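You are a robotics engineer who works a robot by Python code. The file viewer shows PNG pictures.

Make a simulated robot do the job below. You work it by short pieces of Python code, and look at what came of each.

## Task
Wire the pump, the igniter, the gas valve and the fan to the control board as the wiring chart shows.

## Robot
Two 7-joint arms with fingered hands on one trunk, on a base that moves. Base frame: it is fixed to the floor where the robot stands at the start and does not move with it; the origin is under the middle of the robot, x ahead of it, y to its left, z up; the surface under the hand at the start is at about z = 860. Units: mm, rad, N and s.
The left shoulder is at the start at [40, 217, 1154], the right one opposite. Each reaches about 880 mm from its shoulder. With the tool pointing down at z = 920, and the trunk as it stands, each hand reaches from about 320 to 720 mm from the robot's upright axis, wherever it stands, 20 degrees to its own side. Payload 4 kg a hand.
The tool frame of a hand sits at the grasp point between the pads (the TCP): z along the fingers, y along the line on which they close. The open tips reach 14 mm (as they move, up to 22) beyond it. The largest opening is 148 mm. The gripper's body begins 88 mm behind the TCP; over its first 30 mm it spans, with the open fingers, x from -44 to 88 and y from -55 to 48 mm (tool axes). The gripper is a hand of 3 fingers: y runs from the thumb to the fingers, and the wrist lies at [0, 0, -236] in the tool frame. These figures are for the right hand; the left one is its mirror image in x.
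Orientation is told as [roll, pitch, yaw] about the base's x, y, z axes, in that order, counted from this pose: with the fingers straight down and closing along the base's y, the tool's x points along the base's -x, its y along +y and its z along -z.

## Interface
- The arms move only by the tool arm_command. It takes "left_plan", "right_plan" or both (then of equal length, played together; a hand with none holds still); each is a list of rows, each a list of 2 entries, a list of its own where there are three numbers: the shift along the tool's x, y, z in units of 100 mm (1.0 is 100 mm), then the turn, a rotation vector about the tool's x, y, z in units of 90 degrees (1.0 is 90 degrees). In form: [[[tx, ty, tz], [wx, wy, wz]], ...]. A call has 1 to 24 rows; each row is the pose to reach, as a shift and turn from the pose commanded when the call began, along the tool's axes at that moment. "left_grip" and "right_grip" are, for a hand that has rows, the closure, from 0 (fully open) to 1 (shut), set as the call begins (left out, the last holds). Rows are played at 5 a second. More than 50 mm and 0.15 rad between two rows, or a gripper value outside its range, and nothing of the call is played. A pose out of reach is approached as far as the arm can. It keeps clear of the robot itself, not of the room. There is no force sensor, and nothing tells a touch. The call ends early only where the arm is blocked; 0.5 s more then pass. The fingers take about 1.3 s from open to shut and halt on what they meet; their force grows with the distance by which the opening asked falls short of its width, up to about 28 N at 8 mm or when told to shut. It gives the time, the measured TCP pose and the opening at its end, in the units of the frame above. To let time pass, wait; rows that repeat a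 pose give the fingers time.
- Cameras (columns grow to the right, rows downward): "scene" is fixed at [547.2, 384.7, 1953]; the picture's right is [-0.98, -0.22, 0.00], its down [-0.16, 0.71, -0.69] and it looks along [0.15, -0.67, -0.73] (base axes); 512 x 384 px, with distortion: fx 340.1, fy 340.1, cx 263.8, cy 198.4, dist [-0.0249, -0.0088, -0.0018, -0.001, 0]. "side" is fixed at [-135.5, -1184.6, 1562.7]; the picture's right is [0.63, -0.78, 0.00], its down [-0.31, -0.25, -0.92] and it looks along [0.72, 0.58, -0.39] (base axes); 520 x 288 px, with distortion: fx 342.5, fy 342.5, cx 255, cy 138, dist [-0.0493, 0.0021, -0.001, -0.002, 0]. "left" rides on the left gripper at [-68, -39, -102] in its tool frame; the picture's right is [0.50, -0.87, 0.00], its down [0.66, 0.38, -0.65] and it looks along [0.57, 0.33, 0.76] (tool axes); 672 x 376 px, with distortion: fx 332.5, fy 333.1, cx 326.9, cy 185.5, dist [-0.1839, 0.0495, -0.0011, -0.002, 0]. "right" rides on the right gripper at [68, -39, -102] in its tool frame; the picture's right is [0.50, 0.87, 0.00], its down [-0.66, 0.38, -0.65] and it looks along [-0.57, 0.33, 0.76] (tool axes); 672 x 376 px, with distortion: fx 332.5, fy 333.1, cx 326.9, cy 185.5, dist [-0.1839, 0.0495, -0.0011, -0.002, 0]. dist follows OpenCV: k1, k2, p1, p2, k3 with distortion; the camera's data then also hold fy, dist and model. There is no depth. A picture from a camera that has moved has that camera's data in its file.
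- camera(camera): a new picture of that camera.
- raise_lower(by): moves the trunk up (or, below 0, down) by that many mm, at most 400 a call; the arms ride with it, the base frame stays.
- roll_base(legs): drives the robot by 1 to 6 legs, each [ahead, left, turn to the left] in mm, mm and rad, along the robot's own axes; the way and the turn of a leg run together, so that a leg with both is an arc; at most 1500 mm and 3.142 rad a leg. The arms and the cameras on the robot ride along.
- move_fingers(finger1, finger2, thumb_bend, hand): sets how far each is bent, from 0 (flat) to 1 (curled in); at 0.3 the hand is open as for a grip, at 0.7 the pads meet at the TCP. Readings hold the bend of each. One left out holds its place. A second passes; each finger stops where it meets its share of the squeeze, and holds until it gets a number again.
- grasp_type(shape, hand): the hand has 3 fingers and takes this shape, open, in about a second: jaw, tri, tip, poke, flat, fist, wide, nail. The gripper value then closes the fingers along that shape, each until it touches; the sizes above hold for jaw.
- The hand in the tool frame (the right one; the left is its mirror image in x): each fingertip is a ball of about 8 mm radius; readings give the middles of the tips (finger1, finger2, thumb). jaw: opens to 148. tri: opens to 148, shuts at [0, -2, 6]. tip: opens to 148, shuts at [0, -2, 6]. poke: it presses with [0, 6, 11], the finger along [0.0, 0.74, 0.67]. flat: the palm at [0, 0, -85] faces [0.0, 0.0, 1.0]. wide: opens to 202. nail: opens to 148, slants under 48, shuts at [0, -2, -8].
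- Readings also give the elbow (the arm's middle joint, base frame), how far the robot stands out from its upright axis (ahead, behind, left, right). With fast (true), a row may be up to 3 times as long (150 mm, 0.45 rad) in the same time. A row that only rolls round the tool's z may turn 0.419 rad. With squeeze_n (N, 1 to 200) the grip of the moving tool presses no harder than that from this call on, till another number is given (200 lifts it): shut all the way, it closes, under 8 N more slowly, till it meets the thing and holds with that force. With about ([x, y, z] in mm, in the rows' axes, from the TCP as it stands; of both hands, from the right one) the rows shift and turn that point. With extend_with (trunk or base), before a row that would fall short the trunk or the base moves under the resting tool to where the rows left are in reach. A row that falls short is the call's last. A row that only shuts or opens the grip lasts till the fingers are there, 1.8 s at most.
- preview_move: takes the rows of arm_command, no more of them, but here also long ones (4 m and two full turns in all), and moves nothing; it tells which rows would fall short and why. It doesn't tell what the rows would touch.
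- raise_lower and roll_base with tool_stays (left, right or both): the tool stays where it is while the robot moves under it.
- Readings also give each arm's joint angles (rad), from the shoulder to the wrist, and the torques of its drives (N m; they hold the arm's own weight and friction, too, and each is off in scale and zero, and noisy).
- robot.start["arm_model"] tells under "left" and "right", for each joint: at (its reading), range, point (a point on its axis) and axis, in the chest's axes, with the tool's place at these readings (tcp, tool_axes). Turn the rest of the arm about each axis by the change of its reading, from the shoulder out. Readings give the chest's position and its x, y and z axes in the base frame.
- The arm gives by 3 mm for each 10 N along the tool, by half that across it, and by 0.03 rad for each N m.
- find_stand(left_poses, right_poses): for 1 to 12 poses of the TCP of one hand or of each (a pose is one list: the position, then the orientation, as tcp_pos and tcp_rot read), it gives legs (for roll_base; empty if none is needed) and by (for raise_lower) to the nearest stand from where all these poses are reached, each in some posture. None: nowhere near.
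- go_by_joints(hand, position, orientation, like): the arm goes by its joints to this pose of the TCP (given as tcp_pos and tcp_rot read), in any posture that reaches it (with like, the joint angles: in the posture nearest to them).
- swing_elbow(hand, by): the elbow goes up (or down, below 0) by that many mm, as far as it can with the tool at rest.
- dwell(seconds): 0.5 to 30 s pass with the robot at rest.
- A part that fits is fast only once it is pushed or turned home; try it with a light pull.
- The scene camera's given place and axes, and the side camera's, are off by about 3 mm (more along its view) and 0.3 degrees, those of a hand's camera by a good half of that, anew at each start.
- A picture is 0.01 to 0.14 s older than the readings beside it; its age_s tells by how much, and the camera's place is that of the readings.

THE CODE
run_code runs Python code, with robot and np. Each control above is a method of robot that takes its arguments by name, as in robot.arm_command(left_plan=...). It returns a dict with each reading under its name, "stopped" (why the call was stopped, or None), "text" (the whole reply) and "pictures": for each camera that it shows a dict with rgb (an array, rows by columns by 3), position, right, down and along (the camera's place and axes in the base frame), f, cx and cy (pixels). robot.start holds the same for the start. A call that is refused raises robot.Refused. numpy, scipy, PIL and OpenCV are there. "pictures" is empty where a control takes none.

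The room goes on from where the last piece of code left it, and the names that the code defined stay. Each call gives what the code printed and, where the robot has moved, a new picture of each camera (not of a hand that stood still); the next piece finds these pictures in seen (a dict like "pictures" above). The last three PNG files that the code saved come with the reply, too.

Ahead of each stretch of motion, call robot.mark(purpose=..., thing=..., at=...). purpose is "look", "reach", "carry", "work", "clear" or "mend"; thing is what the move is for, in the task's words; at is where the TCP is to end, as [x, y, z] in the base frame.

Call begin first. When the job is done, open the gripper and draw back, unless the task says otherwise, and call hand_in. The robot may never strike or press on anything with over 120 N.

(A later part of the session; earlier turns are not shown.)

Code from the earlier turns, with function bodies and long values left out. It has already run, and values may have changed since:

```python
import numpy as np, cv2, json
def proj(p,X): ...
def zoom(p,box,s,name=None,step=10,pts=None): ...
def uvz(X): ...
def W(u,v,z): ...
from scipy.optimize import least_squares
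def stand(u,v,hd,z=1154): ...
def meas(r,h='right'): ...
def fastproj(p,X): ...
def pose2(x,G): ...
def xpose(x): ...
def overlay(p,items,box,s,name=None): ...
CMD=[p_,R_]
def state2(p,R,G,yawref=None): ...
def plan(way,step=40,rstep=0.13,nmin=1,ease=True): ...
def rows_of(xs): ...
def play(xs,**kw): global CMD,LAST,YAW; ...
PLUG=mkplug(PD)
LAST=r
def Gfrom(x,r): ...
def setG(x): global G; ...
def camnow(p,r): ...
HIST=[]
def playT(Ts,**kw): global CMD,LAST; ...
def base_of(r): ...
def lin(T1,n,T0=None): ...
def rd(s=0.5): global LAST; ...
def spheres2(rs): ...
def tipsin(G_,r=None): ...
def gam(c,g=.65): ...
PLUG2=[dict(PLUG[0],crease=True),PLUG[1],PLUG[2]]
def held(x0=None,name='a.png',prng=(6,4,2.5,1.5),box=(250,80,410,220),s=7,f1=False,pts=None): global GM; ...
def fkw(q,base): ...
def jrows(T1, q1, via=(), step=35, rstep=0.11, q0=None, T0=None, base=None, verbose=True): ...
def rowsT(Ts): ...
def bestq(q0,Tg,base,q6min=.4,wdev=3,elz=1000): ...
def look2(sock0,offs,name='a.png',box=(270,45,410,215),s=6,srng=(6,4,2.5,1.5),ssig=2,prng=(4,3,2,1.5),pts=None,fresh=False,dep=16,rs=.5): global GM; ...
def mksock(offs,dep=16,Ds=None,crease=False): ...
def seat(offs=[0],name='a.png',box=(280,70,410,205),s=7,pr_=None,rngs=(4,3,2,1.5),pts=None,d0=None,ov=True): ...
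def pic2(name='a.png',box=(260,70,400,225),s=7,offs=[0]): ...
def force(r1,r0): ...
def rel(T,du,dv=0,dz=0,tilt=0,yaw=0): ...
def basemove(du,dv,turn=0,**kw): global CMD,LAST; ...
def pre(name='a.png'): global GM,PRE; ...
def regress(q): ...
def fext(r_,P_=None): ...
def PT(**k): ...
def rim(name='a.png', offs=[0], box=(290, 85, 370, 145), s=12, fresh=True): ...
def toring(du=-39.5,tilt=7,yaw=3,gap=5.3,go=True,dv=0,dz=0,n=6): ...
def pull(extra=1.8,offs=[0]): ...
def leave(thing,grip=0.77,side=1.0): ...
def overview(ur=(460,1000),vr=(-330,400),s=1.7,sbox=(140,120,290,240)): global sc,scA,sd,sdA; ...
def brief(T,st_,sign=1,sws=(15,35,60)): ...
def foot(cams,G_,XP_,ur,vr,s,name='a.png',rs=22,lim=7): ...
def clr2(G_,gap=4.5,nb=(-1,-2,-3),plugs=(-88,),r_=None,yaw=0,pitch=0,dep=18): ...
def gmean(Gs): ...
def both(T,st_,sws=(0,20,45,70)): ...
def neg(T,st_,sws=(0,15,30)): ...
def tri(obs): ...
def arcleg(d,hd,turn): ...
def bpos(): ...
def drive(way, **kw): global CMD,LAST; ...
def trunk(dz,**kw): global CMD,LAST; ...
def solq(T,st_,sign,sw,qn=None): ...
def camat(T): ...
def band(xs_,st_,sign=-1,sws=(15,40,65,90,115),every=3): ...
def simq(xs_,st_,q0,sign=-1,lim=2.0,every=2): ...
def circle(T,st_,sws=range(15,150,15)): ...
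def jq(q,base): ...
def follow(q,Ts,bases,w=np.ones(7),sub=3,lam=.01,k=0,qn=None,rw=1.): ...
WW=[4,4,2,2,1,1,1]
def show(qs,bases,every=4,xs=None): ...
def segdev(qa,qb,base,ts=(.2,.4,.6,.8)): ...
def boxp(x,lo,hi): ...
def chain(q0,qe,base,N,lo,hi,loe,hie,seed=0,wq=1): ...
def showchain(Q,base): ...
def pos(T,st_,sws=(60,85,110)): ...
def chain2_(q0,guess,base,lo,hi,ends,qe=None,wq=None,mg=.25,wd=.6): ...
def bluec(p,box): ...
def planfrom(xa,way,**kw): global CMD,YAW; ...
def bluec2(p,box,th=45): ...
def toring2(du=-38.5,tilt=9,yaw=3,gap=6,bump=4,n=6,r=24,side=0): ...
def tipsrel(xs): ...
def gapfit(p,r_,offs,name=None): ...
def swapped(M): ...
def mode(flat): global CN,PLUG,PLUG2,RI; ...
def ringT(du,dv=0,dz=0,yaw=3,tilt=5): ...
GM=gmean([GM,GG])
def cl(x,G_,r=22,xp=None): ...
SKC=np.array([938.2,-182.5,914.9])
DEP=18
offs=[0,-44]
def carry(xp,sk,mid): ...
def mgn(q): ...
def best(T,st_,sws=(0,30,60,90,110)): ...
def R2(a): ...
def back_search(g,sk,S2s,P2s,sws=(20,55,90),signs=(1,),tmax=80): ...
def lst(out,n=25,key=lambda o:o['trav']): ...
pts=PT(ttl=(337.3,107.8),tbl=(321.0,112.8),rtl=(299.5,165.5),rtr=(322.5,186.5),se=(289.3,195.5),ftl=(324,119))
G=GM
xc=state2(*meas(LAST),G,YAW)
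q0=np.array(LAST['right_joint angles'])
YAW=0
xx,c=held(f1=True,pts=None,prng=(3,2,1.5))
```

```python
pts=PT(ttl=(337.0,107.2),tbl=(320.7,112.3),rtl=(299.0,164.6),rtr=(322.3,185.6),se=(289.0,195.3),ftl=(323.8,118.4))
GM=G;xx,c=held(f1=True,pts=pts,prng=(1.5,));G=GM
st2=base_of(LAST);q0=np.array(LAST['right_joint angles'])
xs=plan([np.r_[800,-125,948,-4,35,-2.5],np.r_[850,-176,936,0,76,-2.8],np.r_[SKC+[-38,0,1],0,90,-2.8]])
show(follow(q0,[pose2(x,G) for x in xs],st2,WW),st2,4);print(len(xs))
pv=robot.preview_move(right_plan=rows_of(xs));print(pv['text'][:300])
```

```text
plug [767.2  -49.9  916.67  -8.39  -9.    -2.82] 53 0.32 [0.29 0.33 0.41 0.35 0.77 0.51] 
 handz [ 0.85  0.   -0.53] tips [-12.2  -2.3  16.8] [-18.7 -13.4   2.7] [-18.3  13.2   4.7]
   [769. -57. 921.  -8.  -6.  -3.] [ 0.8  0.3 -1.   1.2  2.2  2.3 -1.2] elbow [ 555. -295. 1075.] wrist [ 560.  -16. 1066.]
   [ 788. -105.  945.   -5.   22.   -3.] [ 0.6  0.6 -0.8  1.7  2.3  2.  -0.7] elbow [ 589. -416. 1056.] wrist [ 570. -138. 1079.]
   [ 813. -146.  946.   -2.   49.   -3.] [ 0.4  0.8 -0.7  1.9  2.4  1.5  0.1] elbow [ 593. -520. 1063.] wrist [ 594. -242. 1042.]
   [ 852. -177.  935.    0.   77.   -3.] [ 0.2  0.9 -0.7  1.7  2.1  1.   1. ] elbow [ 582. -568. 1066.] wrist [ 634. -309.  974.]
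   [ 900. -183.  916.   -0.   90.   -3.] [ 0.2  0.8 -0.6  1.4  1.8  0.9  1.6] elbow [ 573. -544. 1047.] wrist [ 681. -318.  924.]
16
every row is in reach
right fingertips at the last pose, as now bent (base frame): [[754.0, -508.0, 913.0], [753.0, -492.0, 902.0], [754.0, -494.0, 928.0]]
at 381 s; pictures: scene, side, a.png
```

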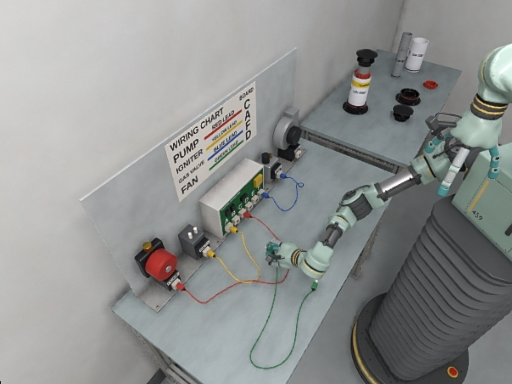

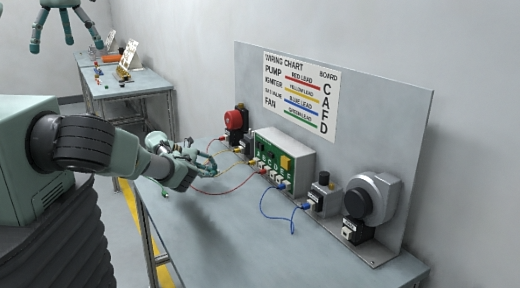

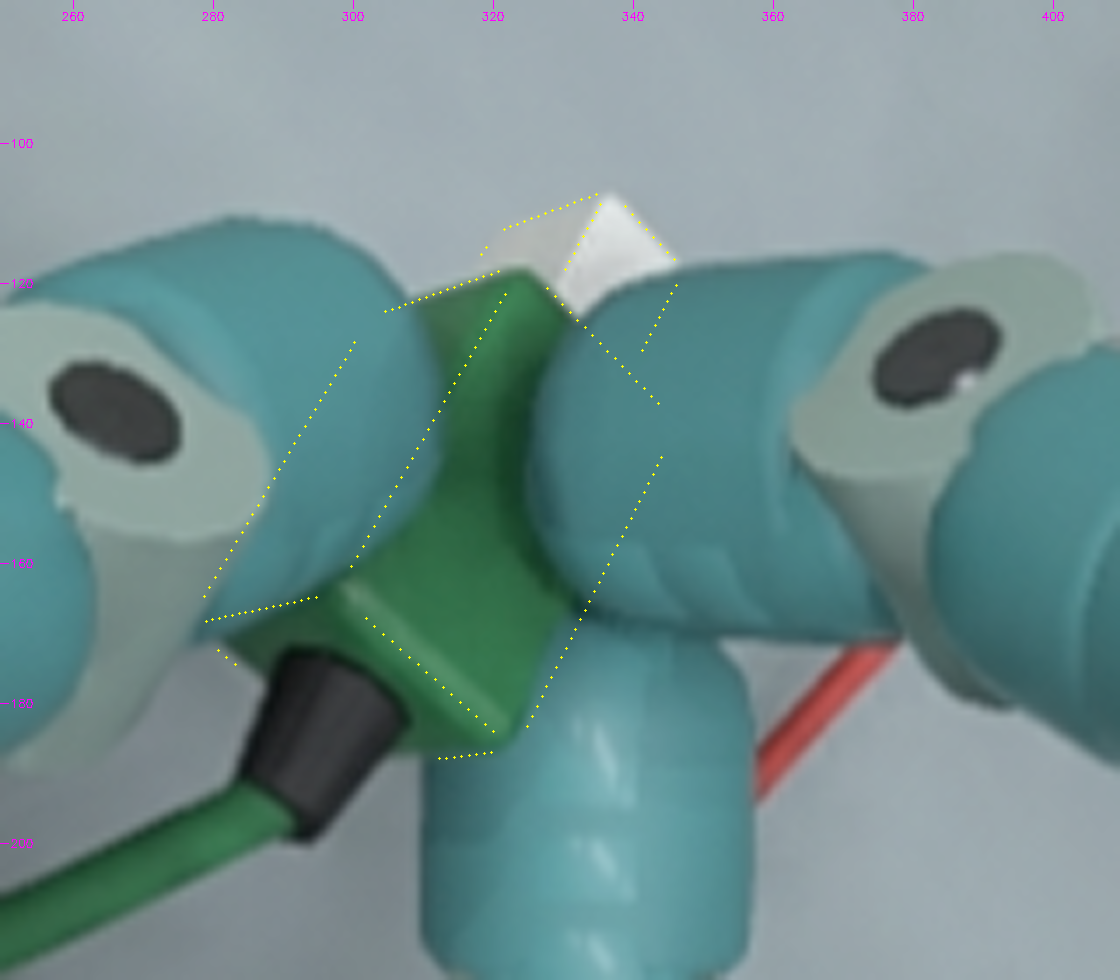

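```python
r=play(xs)
x,xsk,c=look2(SKC,offs,fresh=True,ssig=1,rs=.25,dep=DEP,pts=pts,prng=(2,1.5))
```

```text
cmd [ 900.2 -182.5  915.9    0.    90.    -2.8] meas [ 900.43 -182.88  915.55   -0.13   89.58   -2.89] 
  q [0.08, 0.464, 0.056, 1.382, 1.864, 0.323, 1.264] elbow [ 480. -513.  972.] tips [[7.9, 3.7, 3.0], [-10.3, 9.0, 4.9], [0.4, -15.5, 4.3]] t 385.4
bend [0.71, 0.68, 0.65] tips [[7.9, 3.7, 3.0], [-10.3, 9.0, 4.9], [0.4, -15.5, 4.3]] gap 26.7 t 385.9
plug [ 900.84 -182.36  915.49   -1.01   92.19   -2.71] 53 0.31 [0.35 0.44 0.24 0.52 0.67 0.32] 
 handz [ 0.84 -0.02 -0.54] tips [-12.4  -1.6  17.3] [-19.1 -13.3   3.8] [-18.6  13.5   4.5] 
sock [ 939.15 -183.16  915.24   -0.12    0.03    0.6 ] 300 0.26 [0.11 0.07 0.07 0.1  0.07 0.17] 
 tip-sock [-28.28   0.62  -0.22] face-sock [-38.31   0.8    0.25]
at 386 s; pictures: scene, right, side, a.png
```

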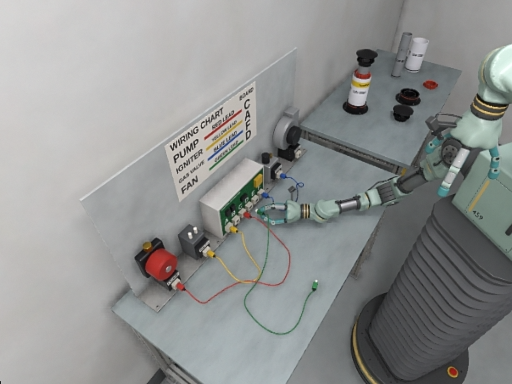

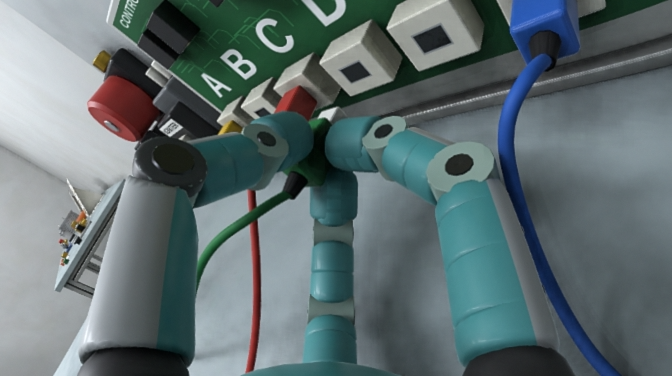

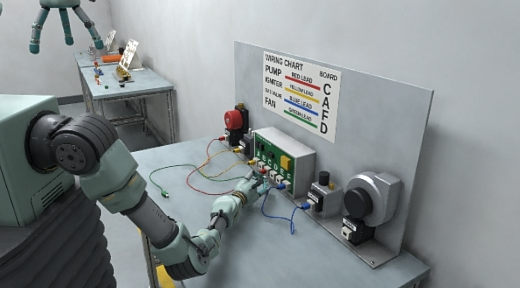

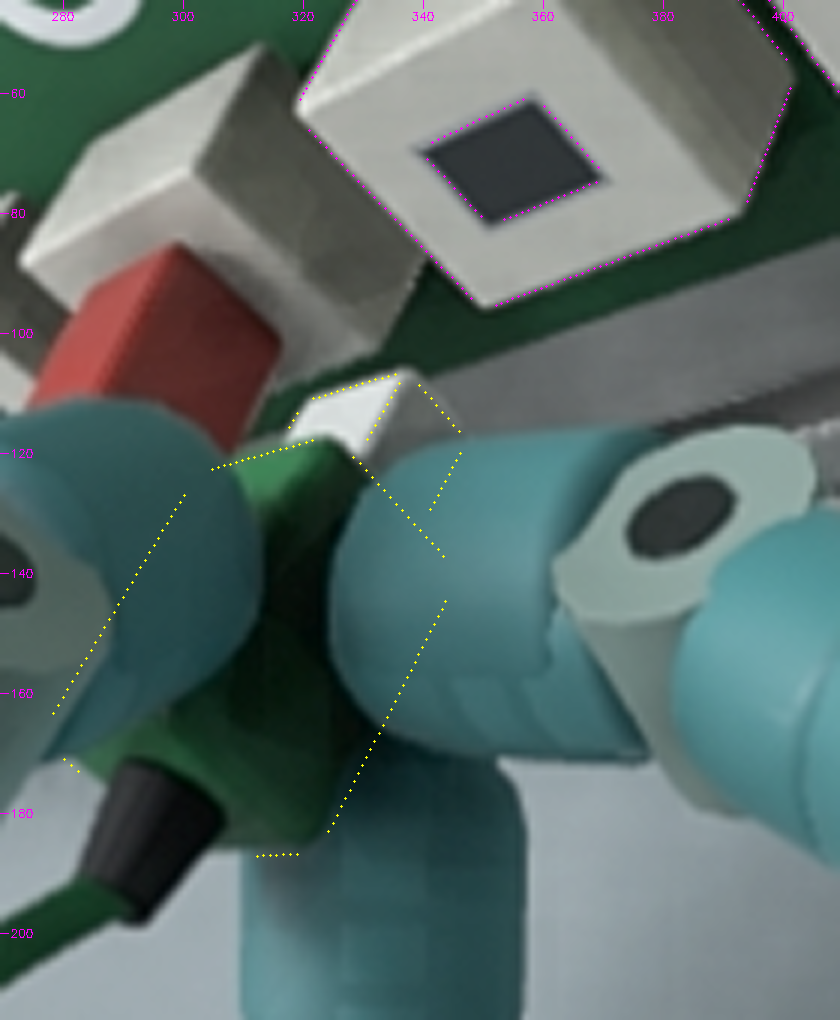

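```python
zoom(gam(c,.55),(270,95,360,205),11,'a.png')
overlay(gam(c,.55),[(PLUG2,xpose(x),(255,255,0))],(270,95,360,205),11,'b.png')
print(PLUG2)
```

```text
[{'c': array([-12.68,   0.  ,   0.  ]), 'h': array([12.68,  7.67,  7.85]), 'rho': 1.2, 'crease': True}, {'c': array([5.02, 0.  , 0.  ]), 'h': array([5.02, 3.73, 5.65]), 'rho': 0.0, 'crease': True}, {'c': array([-30.35,   0.  ,   0.  ]), 'h': array([5. , 4.2, 4.2]), 'rho': None}]
at 386 s; pictures: a.png, b.png
```

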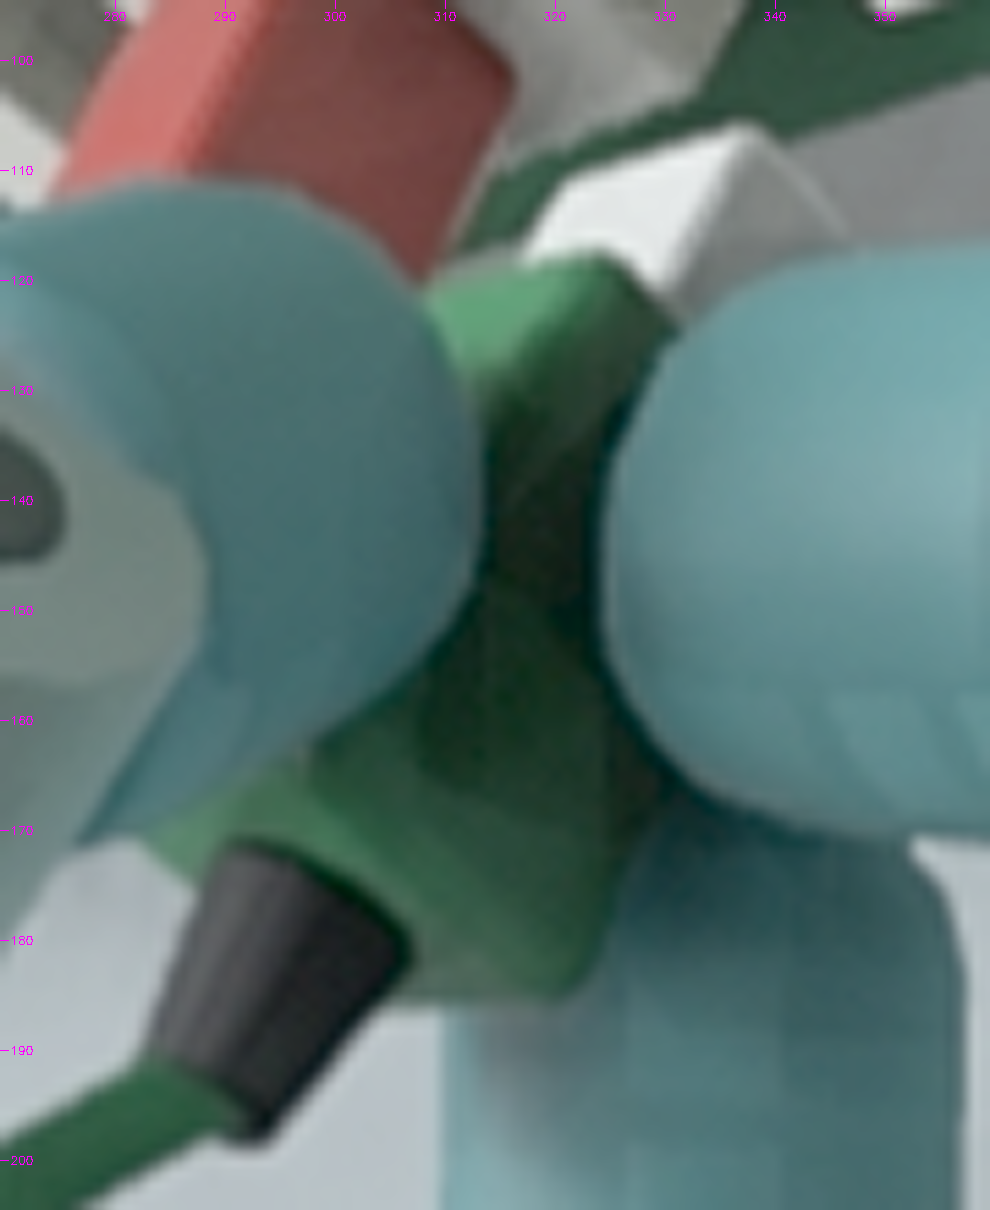

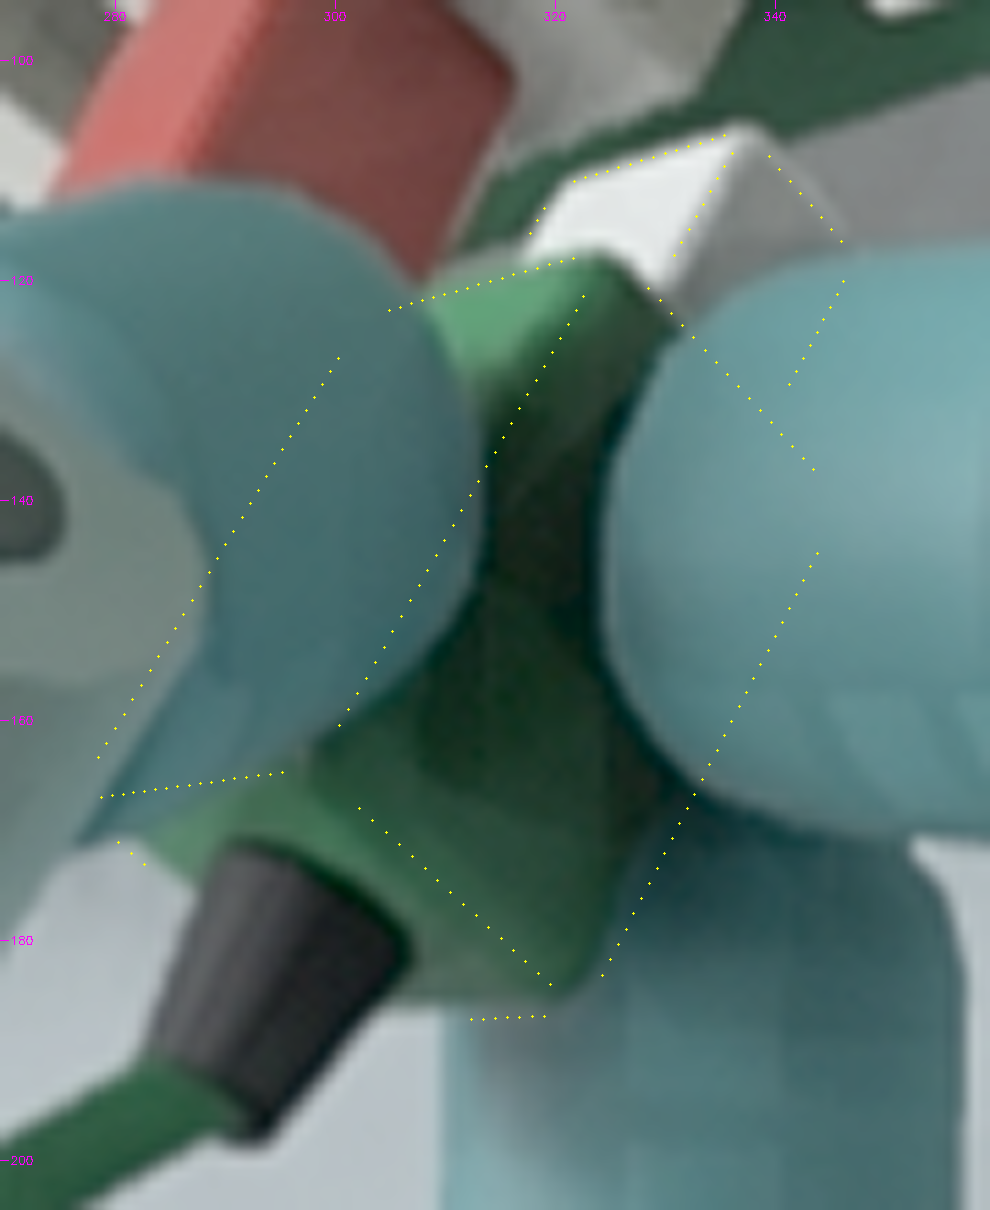

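```python
def silfit(c,r_,x0,E,pts=(),f1=False,sig=(4,4,4,10,10,10),cw=1.):
    # E: list of (box index, axis along, sign a, sign b, [pixels]); pixels lie on that box edge's outline
    pm,Rm=meas(r_);F=np.array([pm+Rm@np.array(f) for f in r_['right_fingertips']]);x0=np.array(x0,float)
    def f(y,rep=False):
        t,R=xpose(y);o=R.T@(c['position']-t);out=[]
        for bi,ax,sa,sb,px in E:
            B=PLUG[bi];rho=B['rho'] or 0;a,b=[k for k in range(3) if k!=ax];p=B['c'].copy();p[a]+=sa*(B['h'][a]-rho);p[b]+=sb*(B['h'][b]-rho)
            e=np.eye(3)[ax];n=np.cross(e,p-o);n/=np.linalg.norm(n)
            if n[a]*sa+n[b]*sb<0:n=-n
            p=p+rho*n;u=fastproj(c,t+np.array([p-e*B['h'][ax]*.8,p+e*B['h'][ax]*.8])@R.T);d=u[1]-u[0];d/=np.linalg.norm(d)
            out+=[((q[0]-u[0][0])*d[1]-(q[1]-u[0][1])*d[0])/.4 for q in px]
        for P_,u in pts: out+=list((fastproj(c,(t+R@np.array(P_))[None])[0]-u)/.9)
        if rep: print(np.round(out,1))
        L=(F-t)@R
        return np.r_[out,cw*(L[1,1]+L[2,1])/.9,((L[0,2]-13.6) if f1 else min(L[0,2]-13.6,0))/1.2,(y-x0)/sig]
    s=least_squares(f,x0);f(s.x,True);return s.x,np.sqrt(np.diag(np.linalg.inv(s.jac.T@s.jac)))
E=[(1,2,1,1,[(322,111.0),(336,105.9)]),(1,1,1,1,[(339.7,107.3),(346,114.8)]),(1,0,1,-1,[(317.3,117),(320,112.5)]),(1,0,1,1,[(335.8,108.5),(330.6,119)]),
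   (0,2,1,1,[(310,120.8),(321,117.6)]),(0,1,1,1,[(326,118.5),(330,123)]),(0,1,-1,-1,[(283,171.5),(286.5,174.8)]),(0,2,-1,-1,[(308,185.7),(319,185.7)]),(0,0,-1,1,[(324,181)])]
P2_=PT(se=(288.4,194.0),rtl=(298.5,164.3))
for cw in (1,.2):
    y,sd_=silfit(c,LAST,x,E,P2_,cw=cw);Gy=Gfrom(y,LAST);print(y,sd_,Gy[1][:,2],*tipsin(Gy))
y,sd_=silfit(c,LAST,x,E,P2_)
overlay(gam(c,.55),[(PLUG2,xpose(y),(255,255,0))],(270,95,360,205),11,'b.png')
```

```text
[-1.6  0.7 -1.1 -0.3  0.5  0.5  0.5 -1.5 -0.1  0.3  1.1  1.5 -0.7 -0.1  0.9  0.2  0.2  0.4 -0.9 -1.6 -0.5]
[ 902.02 -181.42  914.9    -3.14   90.89   -2.44] [0.24 0.33 0.19 0.59 0.72 0.38] [ 0.82 -0.02 -0.57] [-12.9  -1.3  18.7] [-20.2 -12.7   5.2] [-19.5  14.    6.5]
[-1.8  0.7 -1.2 -0.4  0.5  0.5  0.4 -1.5  0.1  0.7  0.7  1.2 -0.4  0.3  0.7  0.2  0.3  0.7 -0.8 -1.4 -0.2]
[ 902.28 -181.09  914.7    -3.46   90.97   -2.13] [0.28 0.38 0.22 0.62 0.73 0.42] [ 0.82 -0.02 -0.58] [-13.1  -1.   19.1] [-20.5 -12.4   5.7] [-19.6  14.3   6.9]
[-1.6  0.7 -1.1 -0.3  0.5  0.5  0.5 -1.5 -0.1  0.3  1.1  1.5 -0.7 -0.1  0.9  0.2  0.2  0.4 -0.9 -1.6 -0.5]
at 386 s; pictures: b.png
```

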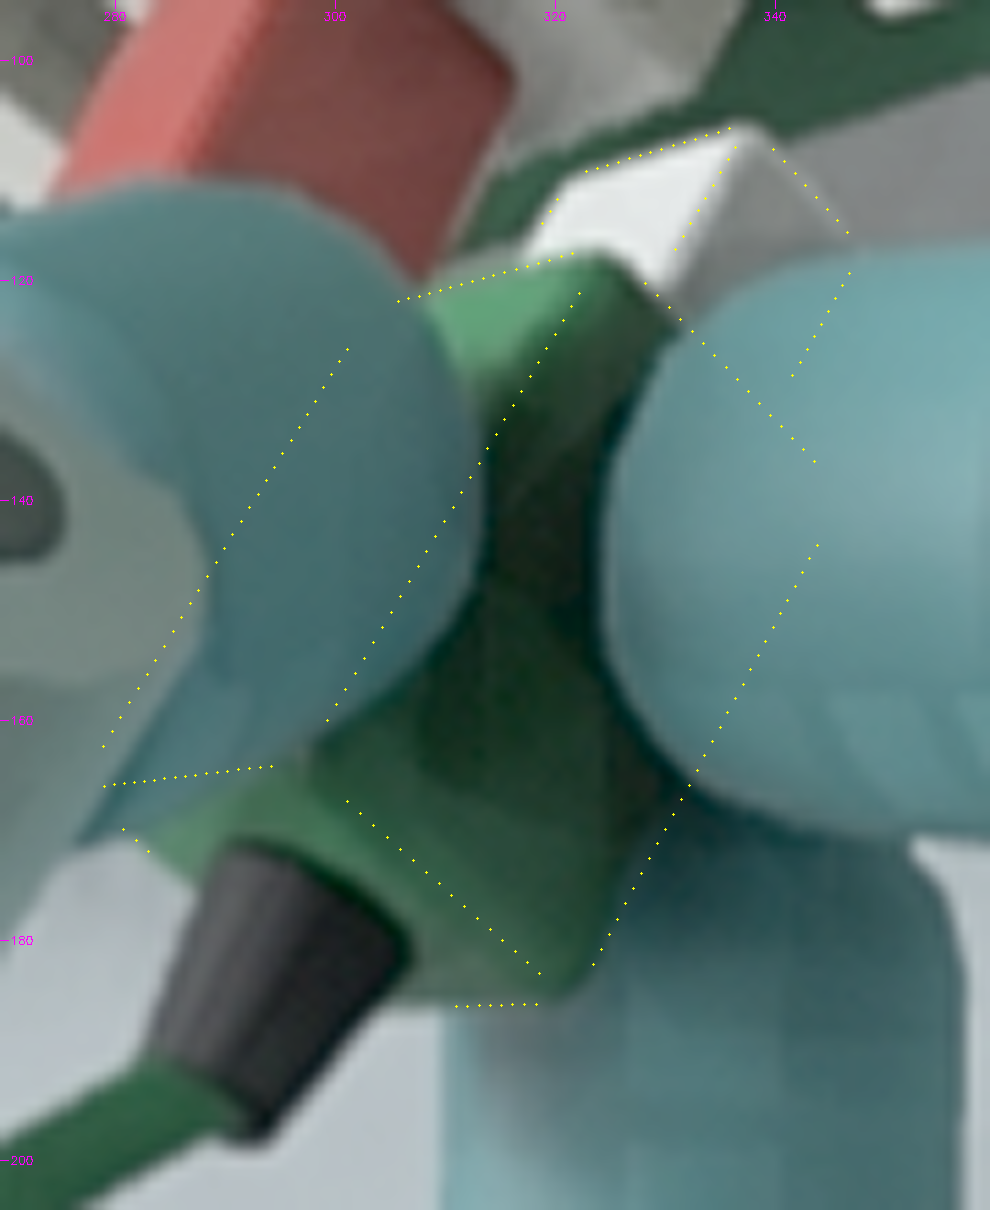

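```python
GM=Gfrom(y,LAST);SKC=xsk[:3].copy();setG(state2(*meas(LAST),GM,0))
clr2(GM,gap=6,nb=(-1,-2,1),plugs=(-88,44),pitch=-2.5)
def at_(gap,dv=0,dz=0,yaw=0,pitch=-2.5):
    # plug pose whose tip is on the socket's axis
    return np.r_[SKC+[-gap,dv-10*np.sin(np.radians(yaw)),dz-10*np.sin(np.radians(pitch))],yaw,90,pitch]
xs=[at_(28),at_(19),at_(15),at_(14)]
show(follow(np.array(LAST['right_joint angles']),[pose2(x,G) for x in xs+[at_(5)]],st2,WW),st2,2)
robot.mark(purpose='work',thing='green lead plug into board socket D',at=pose2(at_(6),G)[0].round(1).tolist())
r=play(xs);xr=rim(offs=offs)
```

```text
{'table': '9.4 wrist', 'own': '8.7 f12', 'board': '24.1 f11', 'nb': '6.1 f11', 'plug-88': '8.2 f10', 'boot-88': '6.4 f10', 'cord-88': '-9.7 f10', 'plug44': '31.1 f22', 'boot44': '35.7 f22', 'cord44': '37.5 f22'}
   [ 911. -183.  916.   -0.   90.   -3.] [0.1 0.5 0.1 1.3 1.8 0.2 1.4] elbow [ 490. -512.  976.] wrist [ 698. -331.  928.]
   [ 924. -183.  916.   -0.   90.   -3.] [0.1 0.5 0.1 1.3 1.7 0.1 1.5] elbow [ 493. -500.  976.] wrist [ 711. -331.  928.]
   [ 934. -183.  916.   -0.   90.   -3.] [0.2 0.5 0.2 1.2 1.5 0.1 1.7] elbow [ 500. -494.  979.] wrist [ 721. -331.  928.]
cmd [ 925.15 -183.16  915.67    0.     90.     -2.5 ] meas [ 924.66 -182.11  915.2    -0.02   90.     -2.57] 
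  q [0.127, 0.466, 0.138, 1.285, 1.751, 0.129, 1.442] elbow [ 493. -504.  975.] tips [[7.2, 4.1, 2.8], [-10.3, 9.0, 4.9], [0.4, -15.5, 4.3]] t 387.3
bend [0.71, 0.68, 0.65] tips [[7.2, 4.1, 2.8], [-10.3, 9.0, 4.9], [0.4, -15.5, 4.3]] gap 26.7 t 387.8
sock [ 938.26 -182.37  915.58] 263 0.4 plug [ 924.65 -181.75  916.16    0.11   90.42   -2.51] tip-sock [-3.58  0.65  0.15]
at 388 s; pictures: scene, right, side, a.png
```

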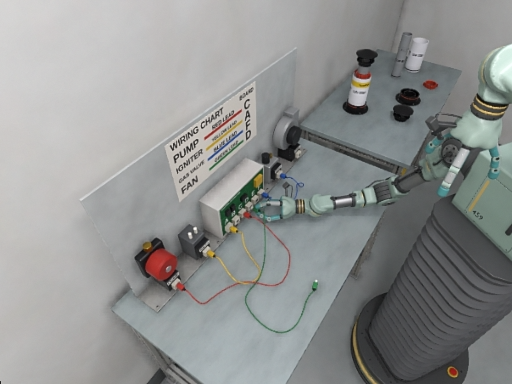

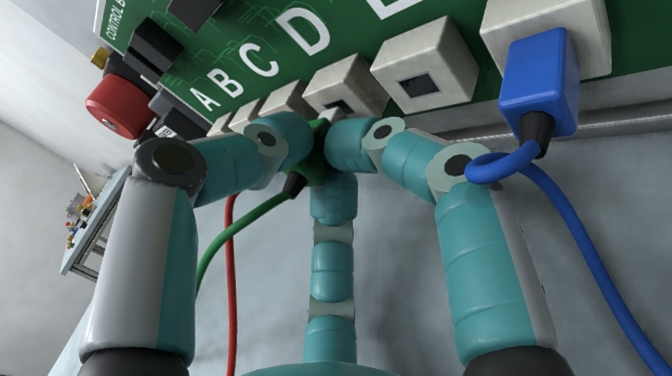

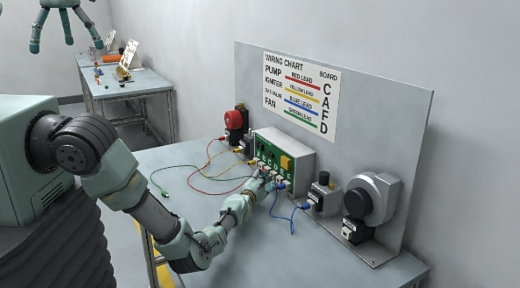

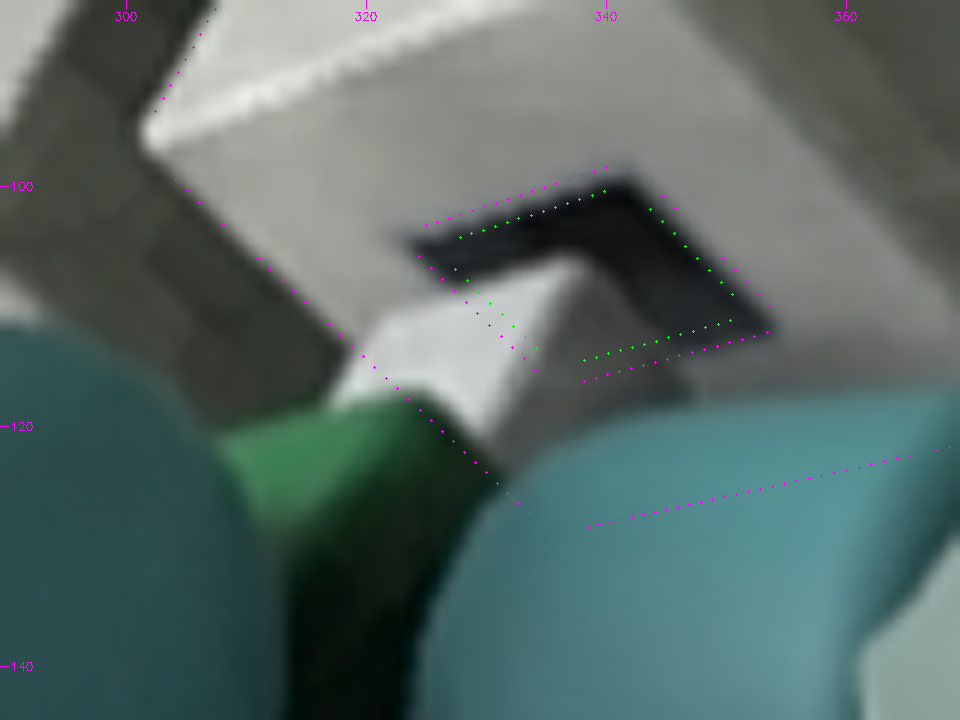

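```python
r=robot.swing_elbow(hand='right',by=70);LAST=r;print(r['stopped'],r['right_joint angles'],uvz(np.array(r['right_elbow'])),uvz(CMD[0]-meas(r)[0]))
xr=rim(offs=offs);print(uvz(CMD[0]-meas(LAST)[0]))
```

```text
None [0.209, 0.82, -0.513, 1.292, 1.77, 0.658, 1.688] [ 571.33 -546.86 1045.  ] [ 0.51 -1.38  0.25]
bend [0.71, 0.68, 0.65] tips [[7.2, 4.1, 2.8], [-10.3, 9.0, 4.9], [0.4, -15.5, 4.3]] gap 26.7 t 389.9
sock [ 938.07 -182.14  915.18] 261 0.4 plug [ 924.35 -181.54  916.16    0.11   90.42   -2.51] tip-sock [-3.69  0.62  0.54]
[ 0.58 -1.56 -0.05]
at 390 s; pictures: scene, side, a.png
```

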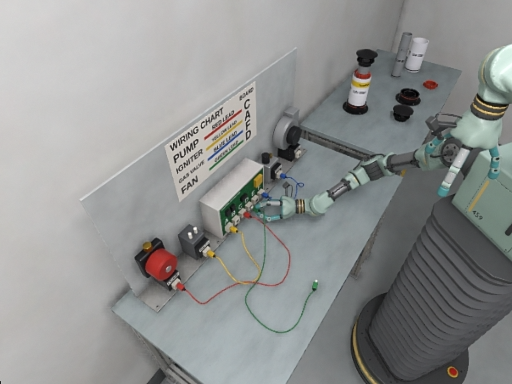

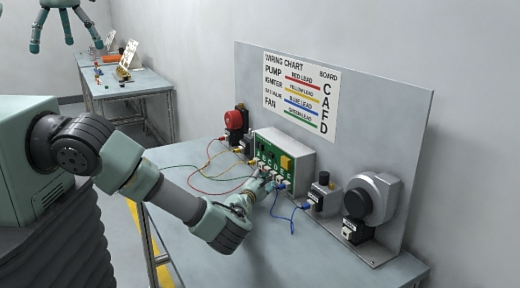

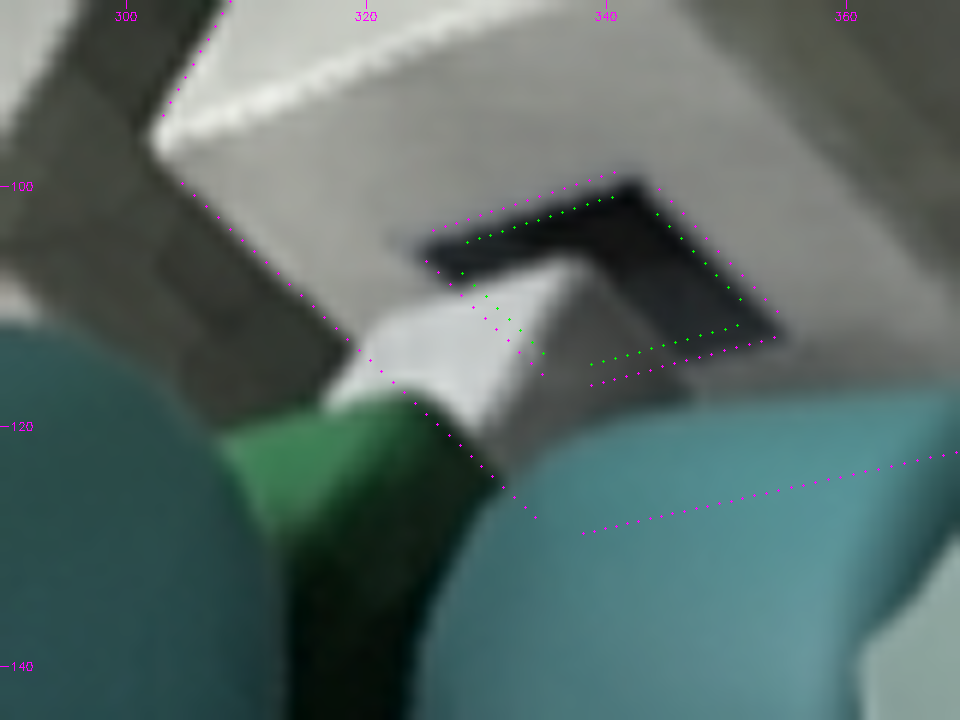

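```python
T0=(CMD[0].copy(),CMD[1].copy())
playT([rel(T0,1.5,-.7,-.5),rel(T0,3.2,-.7,-.5)]);R0_=LAST
xr=rim(offs=offs);print(LAST['right_joint angles'])
```

```text
cmd-meas [ 2.54 -1.56  0.45] tips [[7.2, 4.1, 2.8], [-10.3, 9.0, 4.9], [0.4, -15.5, 4.3]] tau [11.44, 14.19, 4.45, 4.24, -0.54, 0.18, 0.04] t 390.7
bend [0.71, 0.68, 0.65] tips [[7.2, 4.1, 2.8], [-10.3, 9.0, 4.9], [0.4, -15.5, 4.3]] gap 26.7 t 391.2
sock [ 937.3  -182.33  915.29] 248 0.4 plug [ 925.85 -182.35  915.26    0.11   90.42   -2.51] tip-sock [-1.42 -0.   -0.46]
[0.215, 0.819, -0.513, 1.279, 1.759, 0.649, 1.703]
at 391 s; pictures: scene, side, a.png
```

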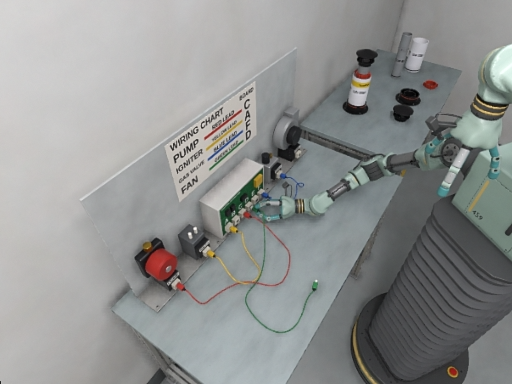

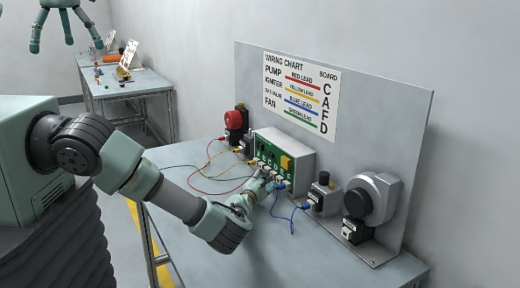

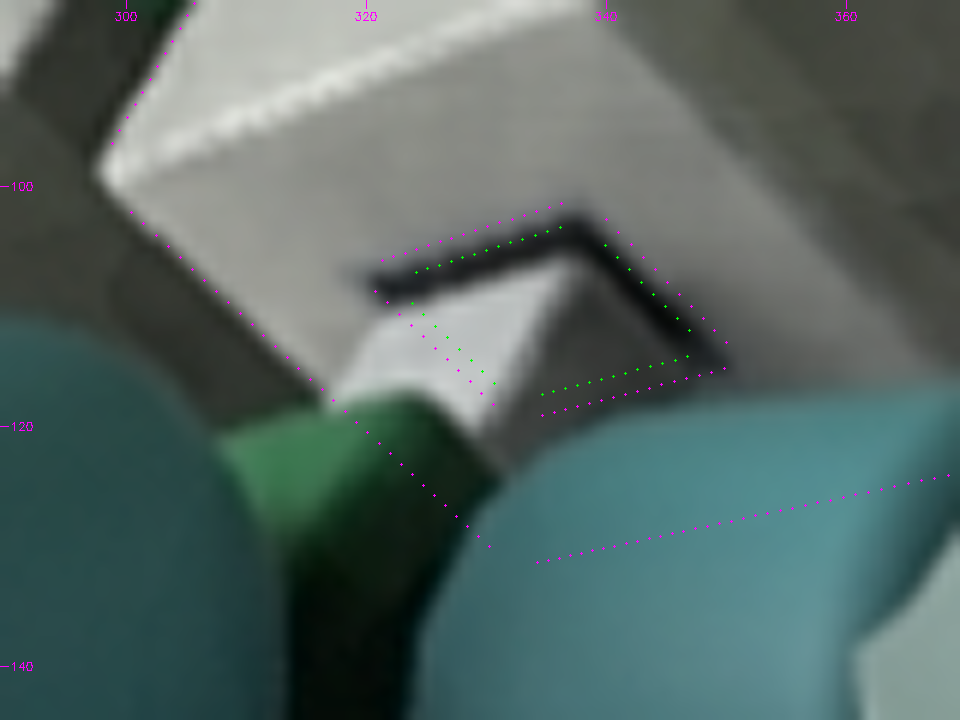

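```python
for k in (-3,-2): print(HIST[k][1]['right_joint torques'],uvz(meas(HIST[k][1])[0]))
print(LAST['right_joint torques'],uvz(meas(LAST)[0]),force(LAST,HIST[-2][1]),force(R0_,HIST[-2][1]))
c=camnow(HIST[-1][0],LAST);tp=W(*xr[:3]);d=uvz(tp-c['position']);print(d/np.linalg.norm(d))
for e in np.eye(3): print(proj(c,tp+W(*e))[0]-proj(c,tp)[0])
```

```text
[10.53, 12.29, 3.24, 8.19, -0.24, 0.11, 0.06] [ 904.31 -195.03  916.4 ]
[10.93, 14.12, 4.68, 4.61, -0.54, 0.19, 0.01] [ 904.02 -194.82  916.4 ]
[10.77, 15.0, 4.55, 4.48, -0.54, 0.23, 0.09] [ 905.52 -195.63  915.5 ] [-0.22 -0.47  0.03] [ 1.03  0.61 -0.47]
[ 0.54  0.73 -0.41]
[ 0.86 -1.63]
[-1.42  0.41]
[-1.42 -1.42]
at 391 s; pictures: none, as the robot has not moved
```

```python
T0=(CMD[0].copy(),CMD[1].copy());R0_=LAST
playT([rel(T0,1.2,0,.35),rel(T0,2.8,-.1,.35),rel(T0,4.6,-.2,.3),rel(T0,6.5,-.3,.2)]);print('F',force(LAST,R0_))
xr=rim(offs=offs,box=(275,80,375,205),s=9);print(LAST['right_joint angles'],force(LAST,R0_))
```

```text
cmd-meas [ 2.29 -1.61 -0.05] tips [[7.2, 4.1, 2.8], [-10.3, 9.0, 4.9], [0.4, -15.5, 4.3]] tau [12.65, 15.23, 5.34, 2.76, -0.43, 0.4, 0.09] t 392.3
F [ 7.17  3.13 -1.72]
bend [0.71, 0.68, 0.65] tips [[7.2, 4.1, 2.8], [-10.3, 9.0, 4.9], [0.4, -15.5, 4.3]] gap 26.7 t 392.8
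sock [ 939.09 -182.21  915.66] 201 0.33 plug [ 932.51 -182.38  915.66    0.22   90.42   -2.51] tip-sock [ 3.44 -0.13 -0.43]
[0.227, 0.817, -0.517, 1.251, 1.742, 0.63, 1.738] [ 5.04  1.52 -1.21]
at 393 s; pictures: scene, right, side, a.png
```

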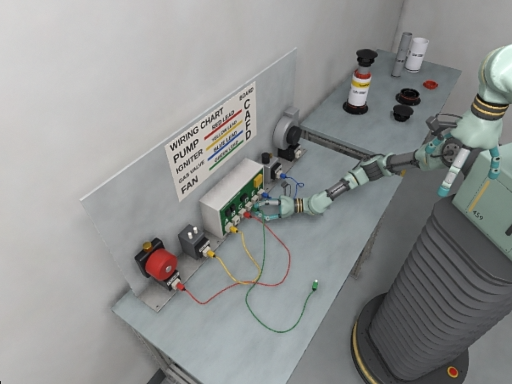

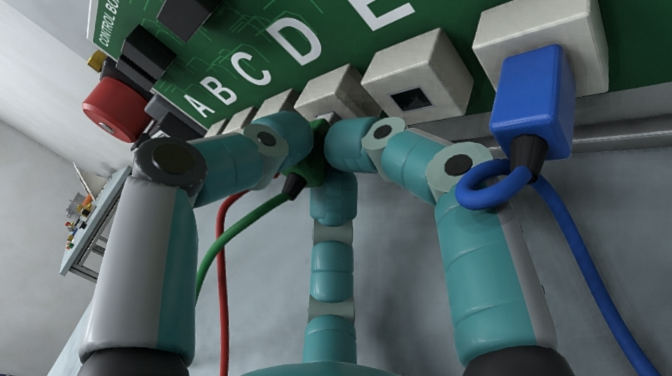

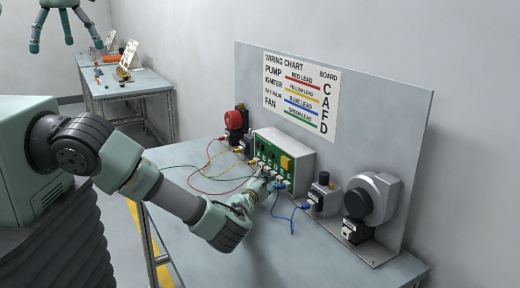

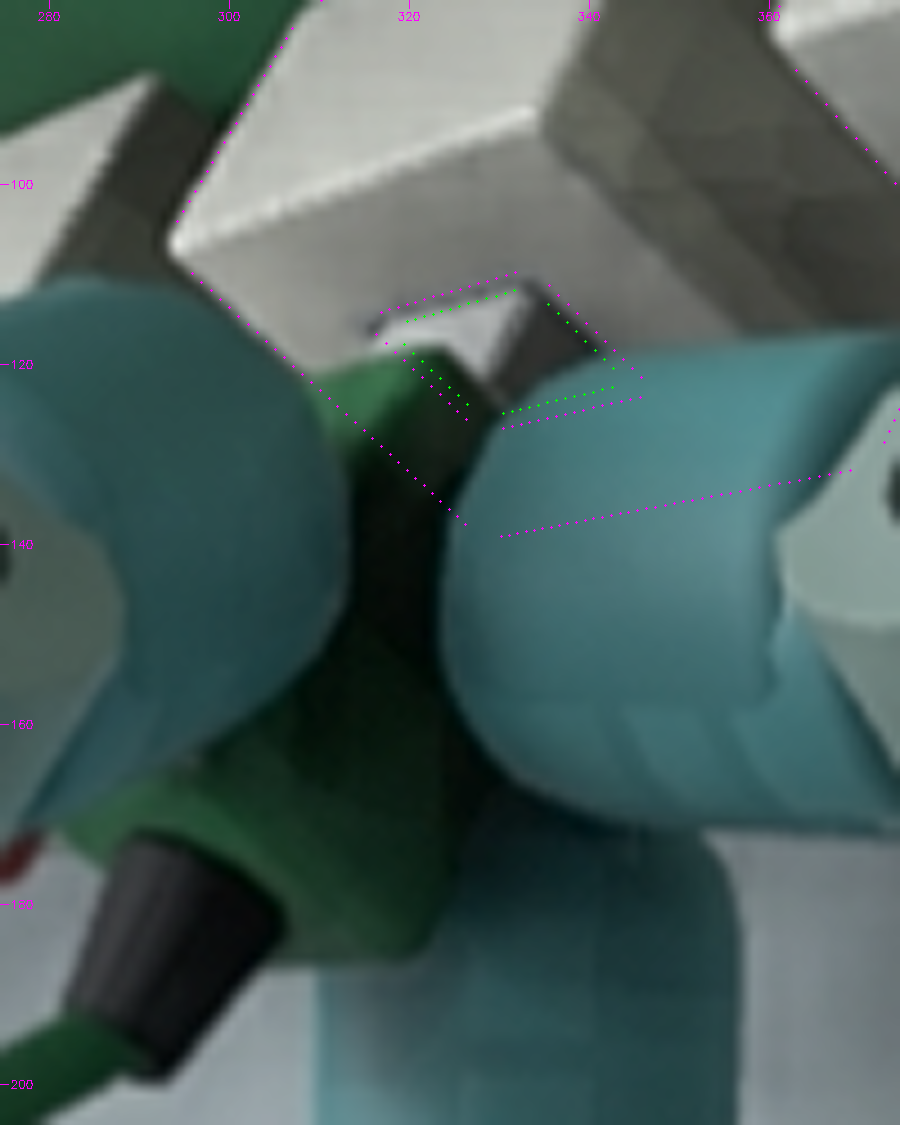

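```python
o=seat(offs=offs,d0=7);print(force(LAST,R0_))
```

```text
sock [ 939.16 -182.18  915.64] 193 0.32 
 gap,dv,dz,yaw,roll,pitch [ 7.37 -0.1   0.02  0.16 90.46 -2.91] 30 0.16 sd [0.64 0.27 0.17 2.07 1.35 2.03]
 tips [-12.7  -2.2  18.5] [-19.4 -13.    5.4] [-18.8  13.7   6.5]
[ 5.04  1.52 -1.21]
at 393 s; pictures: a.png
```

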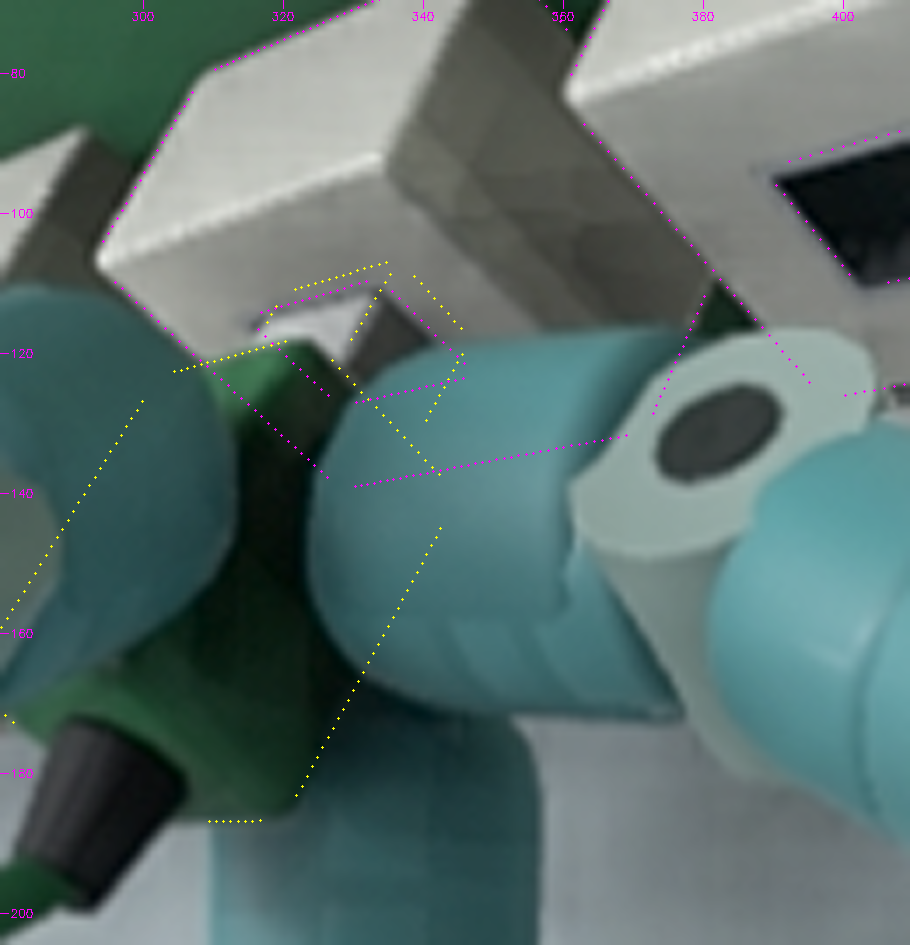

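```python
T0=(CMD[0].copy(),CMD[1].copy())
playT([rel(T0,1.4,-.3,0),rel(T0,2.6,-.6,0)]);print('F',force(LAST,R0_))
rd();o=seat(offs=offs,d0=6);print(force(LAST,R0_))
```

```text
cmd-meas [ 3.23 -2.1   1.15] tips [[7.2, 4.1, 2.8], [-10.3, 9.0, 4.9], [0.4, -15.5, 4.3]] tau [12.03, 16.86, 5.58, 1.98, -0.27, 0.53, 0.11] t 393.5
F [ 8.53  2.47 -2.41]
bend [0.71, 0.68, 0.65] tips [[7.2, 4.1, 2.8], [-10.3, 9.0, 4.9], [0.4, -15.5, 4.3]] gap 26.7 t 394.0
sock [ 939.19 -181.73  914.8 ] 195 0.33 
 gap,dv,dz,yaw,roll,pitch [ 5.76 -0.05 -0.07  0.28 90.39 -1.6 ] 20 0.16 sd [0.4  0.28 0.22 1.83 1.39 1.59]
 tips [-12.7  -1.8  19.4] [-19.7 -12.5   6.3] [-18.5  14.2   7.4]
[ 7.81  1.76 -2.13]
at 394 s; pictures: scene, side, a.png
```

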